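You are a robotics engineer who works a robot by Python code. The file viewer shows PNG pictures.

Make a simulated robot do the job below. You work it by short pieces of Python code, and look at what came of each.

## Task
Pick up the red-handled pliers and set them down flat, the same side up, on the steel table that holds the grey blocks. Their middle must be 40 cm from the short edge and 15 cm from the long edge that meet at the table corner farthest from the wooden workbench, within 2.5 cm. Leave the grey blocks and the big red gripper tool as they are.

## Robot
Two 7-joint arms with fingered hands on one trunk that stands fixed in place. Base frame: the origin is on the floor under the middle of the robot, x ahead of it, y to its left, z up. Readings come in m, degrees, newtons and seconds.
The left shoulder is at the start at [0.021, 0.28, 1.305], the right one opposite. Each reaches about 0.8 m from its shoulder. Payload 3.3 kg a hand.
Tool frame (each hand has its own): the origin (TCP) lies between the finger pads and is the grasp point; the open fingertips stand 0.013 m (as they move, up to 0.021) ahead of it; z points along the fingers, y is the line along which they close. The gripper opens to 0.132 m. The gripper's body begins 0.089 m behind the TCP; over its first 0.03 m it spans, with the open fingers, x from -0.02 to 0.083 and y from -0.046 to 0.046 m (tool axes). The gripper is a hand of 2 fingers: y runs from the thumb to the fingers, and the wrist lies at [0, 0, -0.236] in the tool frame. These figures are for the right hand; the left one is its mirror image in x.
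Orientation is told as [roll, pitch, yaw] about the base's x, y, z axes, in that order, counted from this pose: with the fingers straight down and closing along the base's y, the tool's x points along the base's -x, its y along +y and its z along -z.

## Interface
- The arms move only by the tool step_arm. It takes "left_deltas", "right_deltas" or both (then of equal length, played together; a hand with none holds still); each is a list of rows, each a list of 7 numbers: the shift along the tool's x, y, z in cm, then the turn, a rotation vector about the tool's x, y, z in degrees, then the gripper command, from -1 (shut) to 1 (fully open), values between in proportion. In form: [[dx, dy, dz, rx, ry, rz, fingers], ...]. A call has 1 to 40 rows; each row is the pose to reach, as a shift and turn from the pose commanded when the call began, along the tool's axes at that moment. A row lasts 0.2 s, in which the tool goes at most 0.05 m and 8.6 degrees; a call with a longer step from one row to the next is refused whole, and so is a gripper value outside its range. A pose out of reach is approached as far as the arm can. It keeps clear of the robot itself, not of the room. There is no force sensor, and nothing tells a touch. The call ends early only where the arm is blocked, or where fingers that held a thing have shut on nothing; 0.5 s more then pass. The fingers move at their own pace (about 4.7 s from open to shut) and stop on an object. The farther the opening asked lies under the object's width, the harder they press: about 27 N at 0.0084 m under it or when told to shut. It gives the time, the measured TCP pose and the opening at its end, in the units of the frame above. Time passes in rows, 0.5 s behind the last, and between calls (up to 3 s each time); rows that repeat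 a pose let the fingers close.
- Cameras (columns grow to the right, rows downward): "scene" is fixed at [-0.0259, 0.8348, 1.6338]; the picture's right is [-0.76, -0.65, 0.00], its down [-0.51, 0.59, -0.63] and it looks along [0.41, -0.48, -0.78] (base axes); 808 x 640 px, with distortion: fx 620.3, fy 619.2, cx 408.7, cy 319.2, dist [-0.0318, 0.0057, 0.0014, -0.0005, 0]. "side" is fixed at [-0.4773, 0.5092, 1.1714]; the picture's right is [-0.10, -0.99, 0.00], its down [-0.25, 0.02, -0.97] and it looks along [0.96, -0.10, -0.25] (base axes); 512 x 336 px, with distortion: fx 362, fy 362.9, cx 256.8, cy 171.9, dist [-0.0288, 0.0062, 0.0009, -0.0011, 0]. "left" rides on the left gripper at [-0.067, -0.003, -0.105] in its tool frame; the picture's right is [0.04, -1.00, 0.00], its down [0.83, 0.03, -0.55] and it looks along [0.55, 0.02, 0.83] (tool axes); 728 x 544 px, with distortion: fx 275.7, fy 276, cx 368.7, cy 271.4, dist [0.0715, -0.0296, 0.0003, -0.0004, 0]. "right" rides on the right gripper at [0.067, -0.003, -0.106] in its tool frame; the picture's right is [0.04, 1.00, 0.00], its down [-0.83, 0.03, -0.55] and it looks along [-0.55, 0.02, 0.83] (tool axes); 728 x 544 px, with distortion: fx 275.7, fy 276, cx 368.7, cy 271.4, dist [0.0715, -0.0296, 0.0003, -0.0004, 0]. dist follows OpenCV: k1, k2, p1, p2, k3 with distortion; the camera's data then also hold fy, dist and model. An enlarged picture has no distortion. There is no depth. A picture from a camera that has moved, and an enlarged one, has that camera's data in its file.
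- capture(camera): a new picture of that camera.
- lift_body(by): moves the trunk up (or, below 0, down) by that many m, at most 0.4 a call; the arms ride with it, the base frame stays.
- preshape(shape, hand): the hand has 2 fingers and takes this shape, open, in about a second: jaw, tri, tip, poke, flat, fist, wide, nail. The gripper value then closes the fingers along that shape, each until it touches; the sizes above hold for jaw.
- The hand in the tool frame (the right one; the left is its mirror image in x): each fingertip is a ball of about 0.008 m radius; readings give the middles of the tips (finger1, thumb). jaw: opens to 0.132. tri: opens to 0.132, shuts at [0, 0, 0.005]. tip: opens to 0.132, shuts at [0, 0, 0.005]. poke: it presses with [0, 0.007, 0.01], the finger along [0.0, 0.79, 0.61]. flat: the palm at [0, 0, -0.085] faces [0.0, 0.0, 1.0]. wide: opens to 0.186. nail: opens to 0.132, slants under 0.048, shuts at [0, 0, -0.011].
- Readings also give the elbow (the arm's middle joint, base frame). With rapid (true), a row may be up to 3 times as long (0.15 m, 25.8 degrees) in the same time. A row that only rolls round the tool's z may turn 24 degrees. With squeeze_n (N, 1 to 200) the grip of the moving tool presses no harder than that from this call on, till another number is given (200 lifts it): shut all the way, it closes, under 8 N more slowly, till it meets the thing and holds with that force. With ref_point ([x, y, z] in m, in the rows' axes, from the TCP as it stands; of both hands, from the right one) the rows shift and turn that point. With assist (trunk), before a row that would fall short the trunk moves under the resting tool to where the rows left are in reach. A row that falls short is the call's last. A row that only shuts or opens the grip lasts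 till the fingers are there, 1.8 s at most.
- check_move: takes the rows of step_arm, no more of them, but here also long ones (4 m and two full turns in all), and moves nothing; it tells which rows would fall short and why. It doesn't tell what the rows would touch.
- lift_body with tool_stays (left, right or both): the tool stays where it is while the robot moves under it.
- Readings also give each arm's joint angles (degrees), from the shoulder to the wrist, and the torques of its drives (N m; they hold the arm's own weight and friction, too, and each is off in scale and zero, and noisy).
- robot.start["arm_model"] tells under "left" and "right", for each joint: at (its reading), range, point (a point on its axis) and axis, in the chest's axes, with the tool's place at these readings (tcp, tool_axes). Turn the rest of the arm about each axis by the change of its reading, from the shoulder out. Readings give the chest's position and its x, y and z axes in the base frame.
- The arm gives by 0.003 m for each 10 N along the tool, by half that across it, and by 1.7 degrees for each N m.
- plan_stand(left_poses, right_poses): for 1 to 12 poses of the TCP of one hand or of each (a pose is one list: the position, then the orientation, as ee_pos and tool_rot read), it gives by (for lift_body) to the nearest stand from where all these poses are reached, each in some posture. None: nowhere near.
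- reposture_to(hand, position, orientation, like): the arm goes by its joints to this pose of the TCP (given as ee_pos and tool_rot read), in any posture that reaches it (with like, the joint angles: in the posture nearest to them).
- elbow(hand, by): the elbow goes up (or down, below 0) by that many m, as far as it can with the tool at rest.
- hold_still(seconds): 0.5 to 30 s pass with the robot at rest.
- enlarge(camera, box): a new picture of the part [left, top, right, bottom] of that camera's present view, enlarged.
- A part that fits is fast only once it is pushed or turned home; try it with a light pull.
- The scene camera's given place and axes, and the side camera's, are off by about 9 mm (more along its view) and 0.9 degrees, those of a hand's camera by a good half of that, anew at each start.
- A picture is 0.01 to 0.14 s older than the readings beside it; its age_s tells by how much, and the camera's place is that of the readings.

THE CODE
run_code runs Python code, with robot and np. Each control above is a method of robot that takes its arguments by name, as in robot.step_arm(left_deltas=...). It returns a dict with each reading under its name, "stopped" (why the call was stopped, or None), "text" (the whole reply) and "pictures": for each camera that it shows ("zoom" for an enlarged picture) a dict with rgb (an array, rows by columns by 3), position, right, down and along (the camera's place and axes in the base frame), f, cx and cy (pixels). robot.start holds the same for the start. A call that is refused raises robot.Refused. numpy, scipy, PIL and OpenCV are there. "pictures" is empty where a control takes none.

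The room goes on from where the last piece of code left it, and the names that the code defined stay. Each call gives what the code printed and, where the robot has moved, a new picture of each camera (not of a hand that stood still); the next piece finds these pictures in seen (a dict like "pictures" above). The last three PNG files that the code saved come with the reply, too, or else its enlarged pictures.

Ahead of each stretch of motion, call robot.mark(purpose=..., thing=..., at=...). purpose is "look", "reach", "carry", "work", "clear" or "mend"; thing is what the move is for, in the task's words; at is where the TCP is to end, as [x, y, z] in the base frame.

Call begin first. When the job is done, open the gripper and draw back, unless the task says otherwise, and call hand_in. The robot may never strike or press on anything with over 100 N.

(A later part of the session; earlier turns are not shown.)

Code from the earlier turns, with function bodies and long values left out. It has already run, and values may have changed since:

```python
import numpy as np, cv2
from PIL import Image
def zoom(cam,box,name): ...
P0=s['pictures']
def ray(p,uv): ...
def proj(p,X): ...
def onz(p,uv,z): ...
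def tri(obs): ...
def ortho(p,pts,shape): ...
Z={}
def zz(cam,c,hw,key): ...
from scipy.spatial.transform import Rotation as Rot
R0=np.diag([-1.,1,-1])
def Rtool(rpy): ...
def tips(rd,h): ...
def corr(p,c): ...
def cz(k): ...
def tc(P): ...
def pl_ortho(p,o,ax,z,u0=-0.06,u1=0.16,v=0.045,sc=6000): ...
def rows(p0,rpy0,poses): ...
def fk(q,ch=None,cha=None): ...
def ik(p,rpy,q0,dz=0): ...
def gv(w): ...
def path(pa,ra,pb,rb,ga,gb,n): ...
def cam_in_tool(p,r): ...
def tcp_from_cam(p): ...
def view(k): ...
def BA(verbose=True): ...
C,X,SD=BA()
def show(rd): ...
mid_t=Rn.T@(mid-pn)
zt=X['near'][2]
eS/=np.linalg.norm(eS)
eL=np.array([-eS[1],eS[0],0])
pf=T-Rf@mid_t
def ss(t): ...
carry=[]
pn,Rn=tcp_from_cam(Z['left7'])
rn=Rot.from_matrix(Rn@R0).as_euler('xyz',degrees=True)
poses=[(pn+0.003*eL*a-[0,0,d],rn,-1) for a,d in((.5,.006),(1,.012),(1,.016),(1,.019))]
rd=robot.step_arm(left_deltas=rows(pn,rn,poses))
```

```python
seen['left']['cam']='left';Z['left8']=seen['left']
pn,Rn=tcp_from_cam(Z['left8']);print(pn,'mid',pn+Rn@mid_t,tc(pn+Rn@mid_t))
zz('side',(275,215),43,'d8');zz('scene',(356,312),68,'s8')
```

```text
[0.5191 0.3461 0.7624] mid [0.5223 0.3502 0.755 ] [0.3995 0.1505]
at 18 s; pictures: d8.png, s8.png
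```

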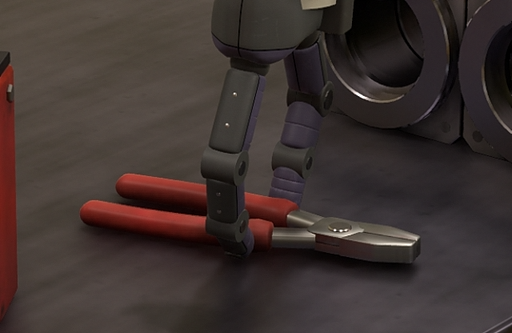

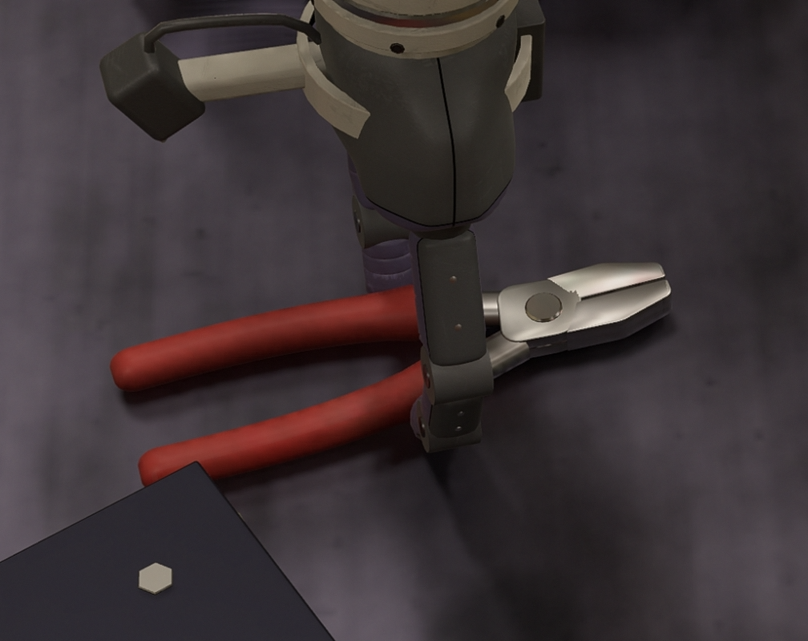

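```python
rn=Rot.from_matrix(Rn@R0).as_euler('xyz',degrees=True)
pd_=pn-[0,0,0.0015]
poses=[(pd_,rn,-1),(pd_,rn,gv(0.072))]
for d,w in((.008,.076),(.025,.082),(.055,.09),(.095,.10),(.135,.11),(.17,.12),(.192,.132),(.20,.132)):
    poses.append((pd_+[-0.05*max(0,(d-.09)/.11),0,d],rn,gv(w)))
rw=rows(pn,rn,poses)
ck=robot.check_move(left_deltas=rw)['text'];print(ck)
if ck.startswith('every'):
    robot.mark(purpose='clear',thing='red-handled pliers',at=[float(v) for v in poses[-1][0]])
    rd=robot.step_arm(left_deltas=rw[:2]);show(rd)
    if rd['left_width']>0.062:
        rd=robot.step_arm(left_deltas=rows(pd_,rn,poses[2:]));show(rd)
```

```text
every row is in reach
left fingertips at the last pose, as now bent (base frame): [[0.445, 0.361, 0.957], [0.493, 0.33, 0.957]]
{'stopped': None, 't': 19.5, 'left_ee_pos': [0.5198, 0.3471, 0.763], 'left_tool_rot': [0.2, -4.2, 57.4], 'left_width': 0.0556, 'left_shape': 'jaw', 'left_fingertips': [[-0.0003, 0.0304, 0.0036], [0.0001, -0.0371, 0.0039]], 'left_joint angles': [102.1, -10.3, 129.9, 59.6, 55.1, 26.6, 2.0], 'left_joint torques': [11.52, -0.19, -1.31, -1.12, -0.03, 0.54, -0.06], 'left_elbow': [0.32, 0.2475, 1.1407], "left joints allow a turn about the tool's z of": [200.0, -180.0]}
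at 20 s; pictures: scene, left, side
```

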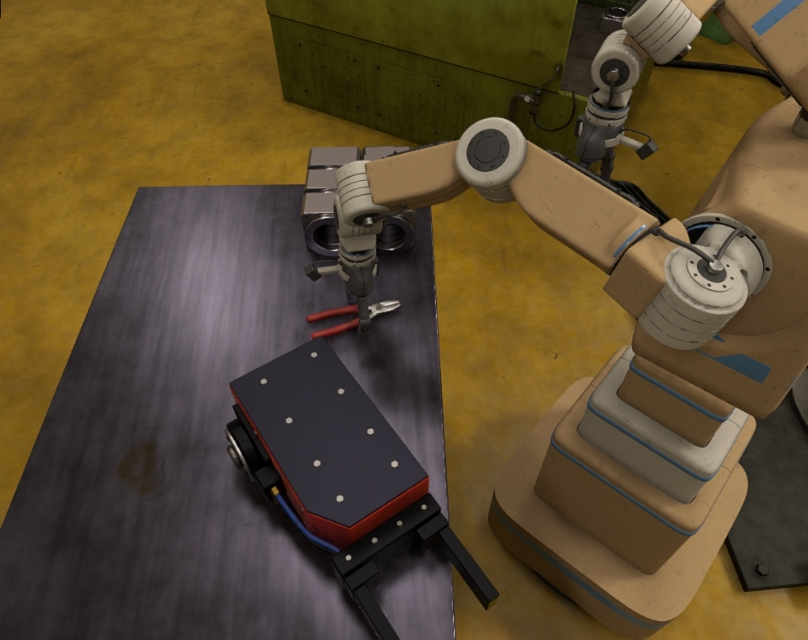

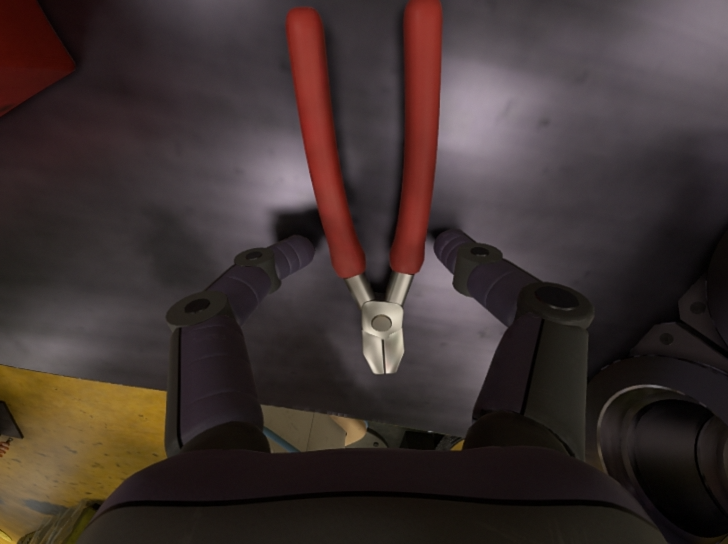

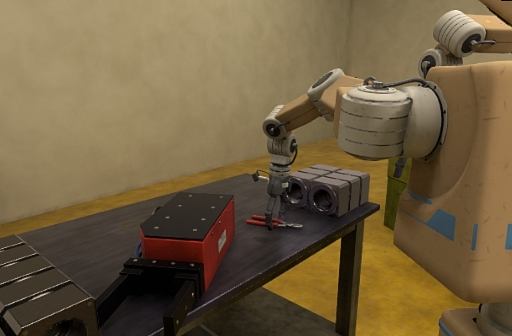

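```python
poses=[(pd_+[-0.05*max(0,(d-.09)/.11),0,d],rn,gv(w)) for d,w in((.004,.076),(.011,.082),(.027,.088),(.055,.095),(.095,.105),(.135,.115),(.17,.125),(.192,.132),(.20,.132))]
robot.mark(purpose='clear',thing='red-handled pliers',at=[float(v) for v in poses[-1][0]])
rd=robot.step_arm(left_deltas=rows(pd_,rn,poses));show(rd)
```

```text
{'stopped': None, 't': 22.5, 'left_ee_pos': [0.4691, 0.3455, 0.9622], 'left_tool_rot': [0.3, -4.2, 57.4], 'left_width': 0.1318, 'left_shape': 'jaw', 'left_fingertips': [[-0.0003, 0.074, 0.0049], [0.0001, -0.0747, 0.0054]], 'left_joint angles': [132.1, -16.9, 126.5, 81.1, 67.7, 40.0, -4.3], 'left_joint torques': [12.13, -0.09, -1.59, -3.27, 0.06, 0.06, 0.07], 'left_elbow': [0.264, 0.2153, 1.2803], "left joints allow a turn about the tool's z of": [20.0, -190.0]}
at 22 s; pictures: scene, left, side
```

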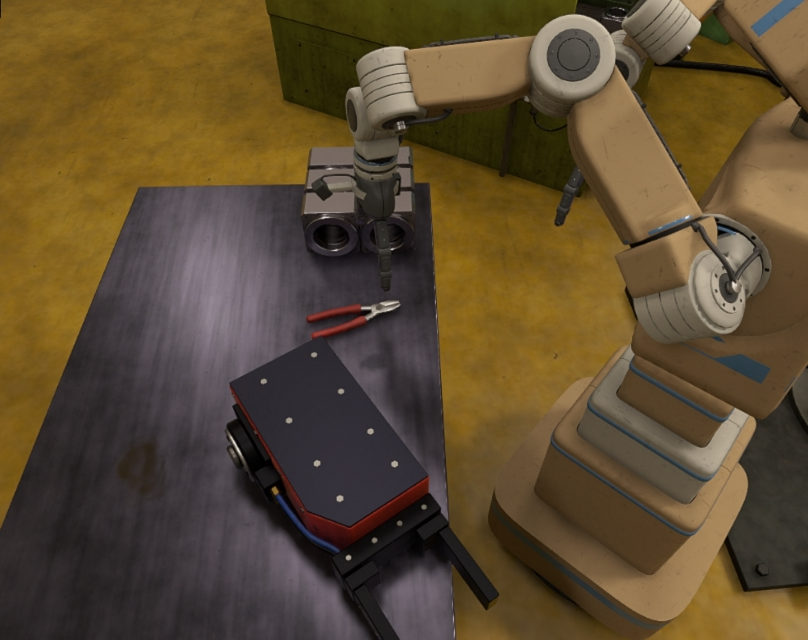

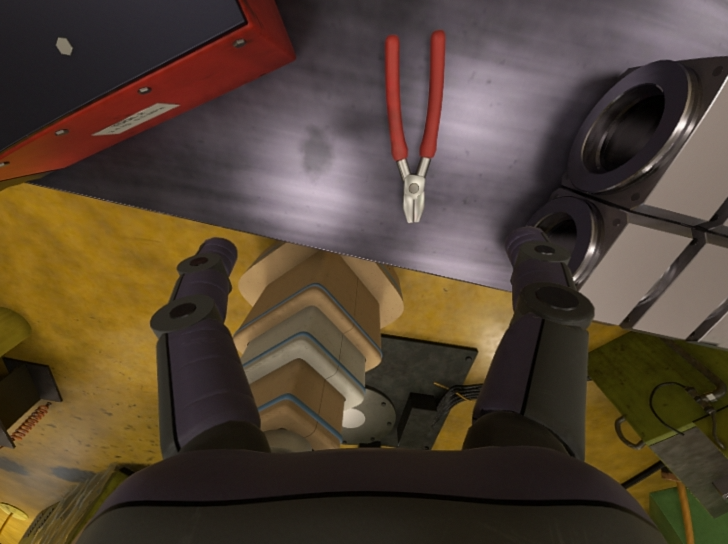

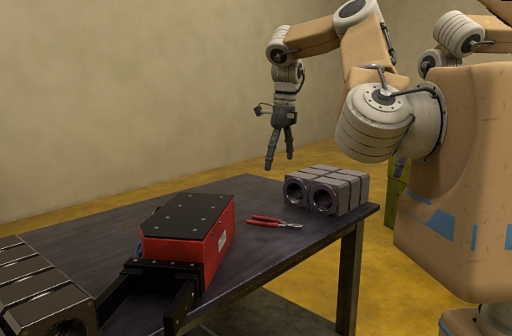

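```python
zz('side',(275,215),43,'d9');zz('scene',(356,312),68,'s9');zz('left',(380,110),110,'l9')
```

```text
at 22 s; pictures: d9.png, s9.png, l9.png
```

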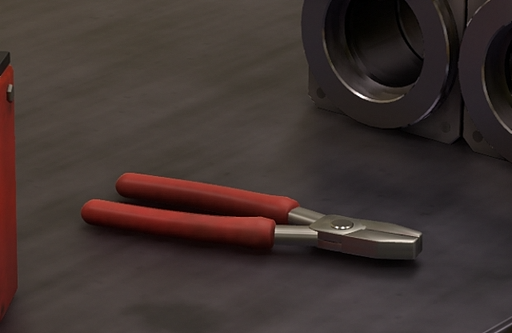

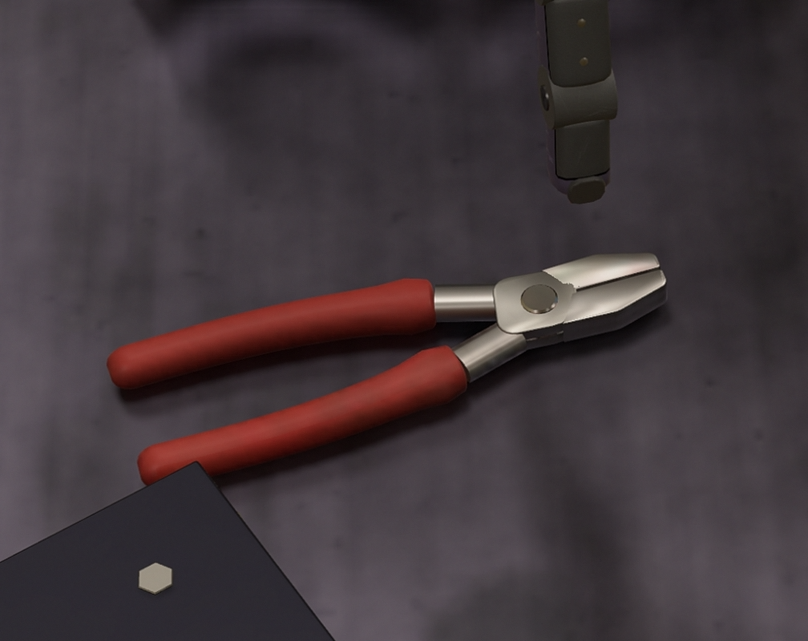

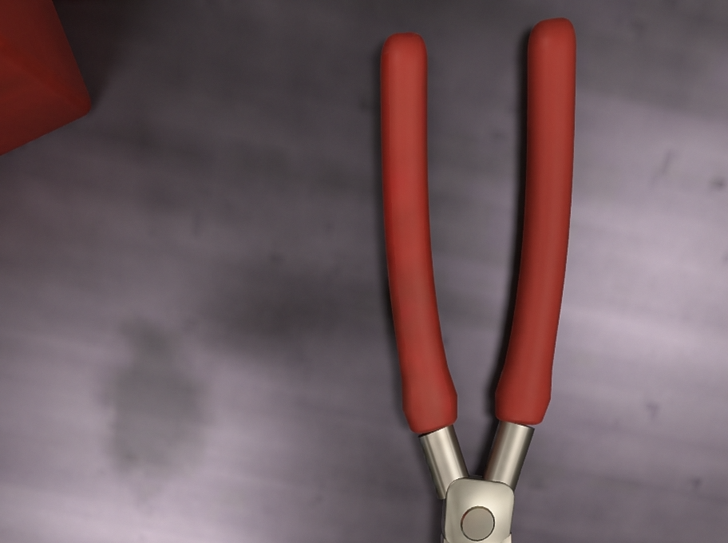

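```python
pv,e=tri([(cz('d9'),(342,223)),(cz('s9'),(539,298)),(cz('l9'),(477.5,524))]);print(pv,e)
a1,e=tri([(cz('d9'),(127,185)),(cz('s9'),(128,367)),(cz('l9'),(552,42))]);print(a1,e)
a2,e=tri([(cz('d9'),(93,212)),(cz('s9'),(159,466)),(cz('l9'),(404,55))]);print(a2,e)
a=(a1+a2)/2-pv;a[2]=0;a/=np.linalg.norm(a);print('middle from short, long edge',tc(pv+0.0465*a))
print('bolt now',proj(cz('s9'),X['b1'])[0],'seen (155.5,577.5)')
now=robot.capture(camera='scene')['pictures']['scene']['rgb']
Image.fromarray(((now.astype(int)+P0['scene']['rgb'])//2).astype('u1')).save('cmp.png')
```

```text
[0.5017 0.309  0.7621] [0.0003, 0.0001, 0.0002]
[0.5846 0.4083 0.7542] [0.0002, 0.0007, 0.0008]
[0.5493 0.4292 0.7542] [0.0003, 0.0008, 0.001]
middle from short, long edge [0.3965 0.152 ]
bolt now [[155.3599 577.9975]] seen (155.5,577.5)
at 22 s; pictures: cmp.png
```

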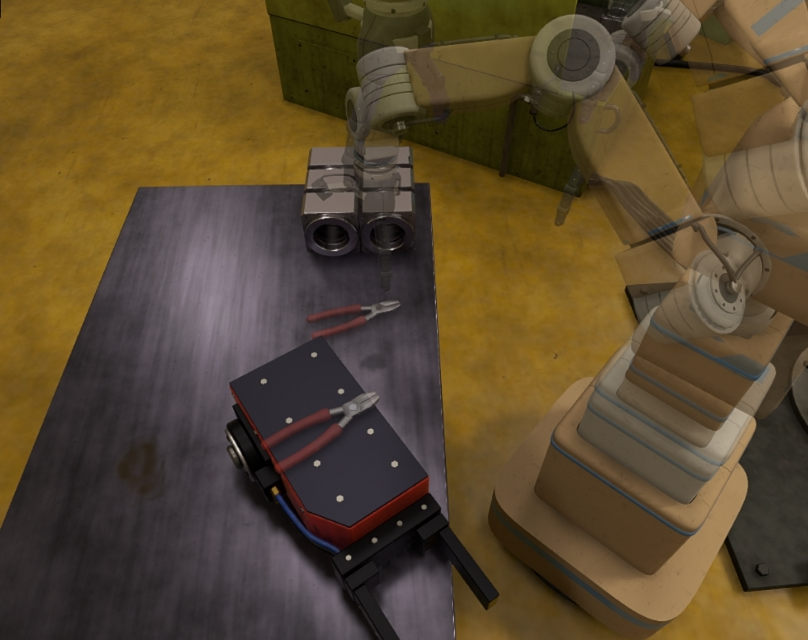

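Request:
hand_in()

```text
Handed in.
```

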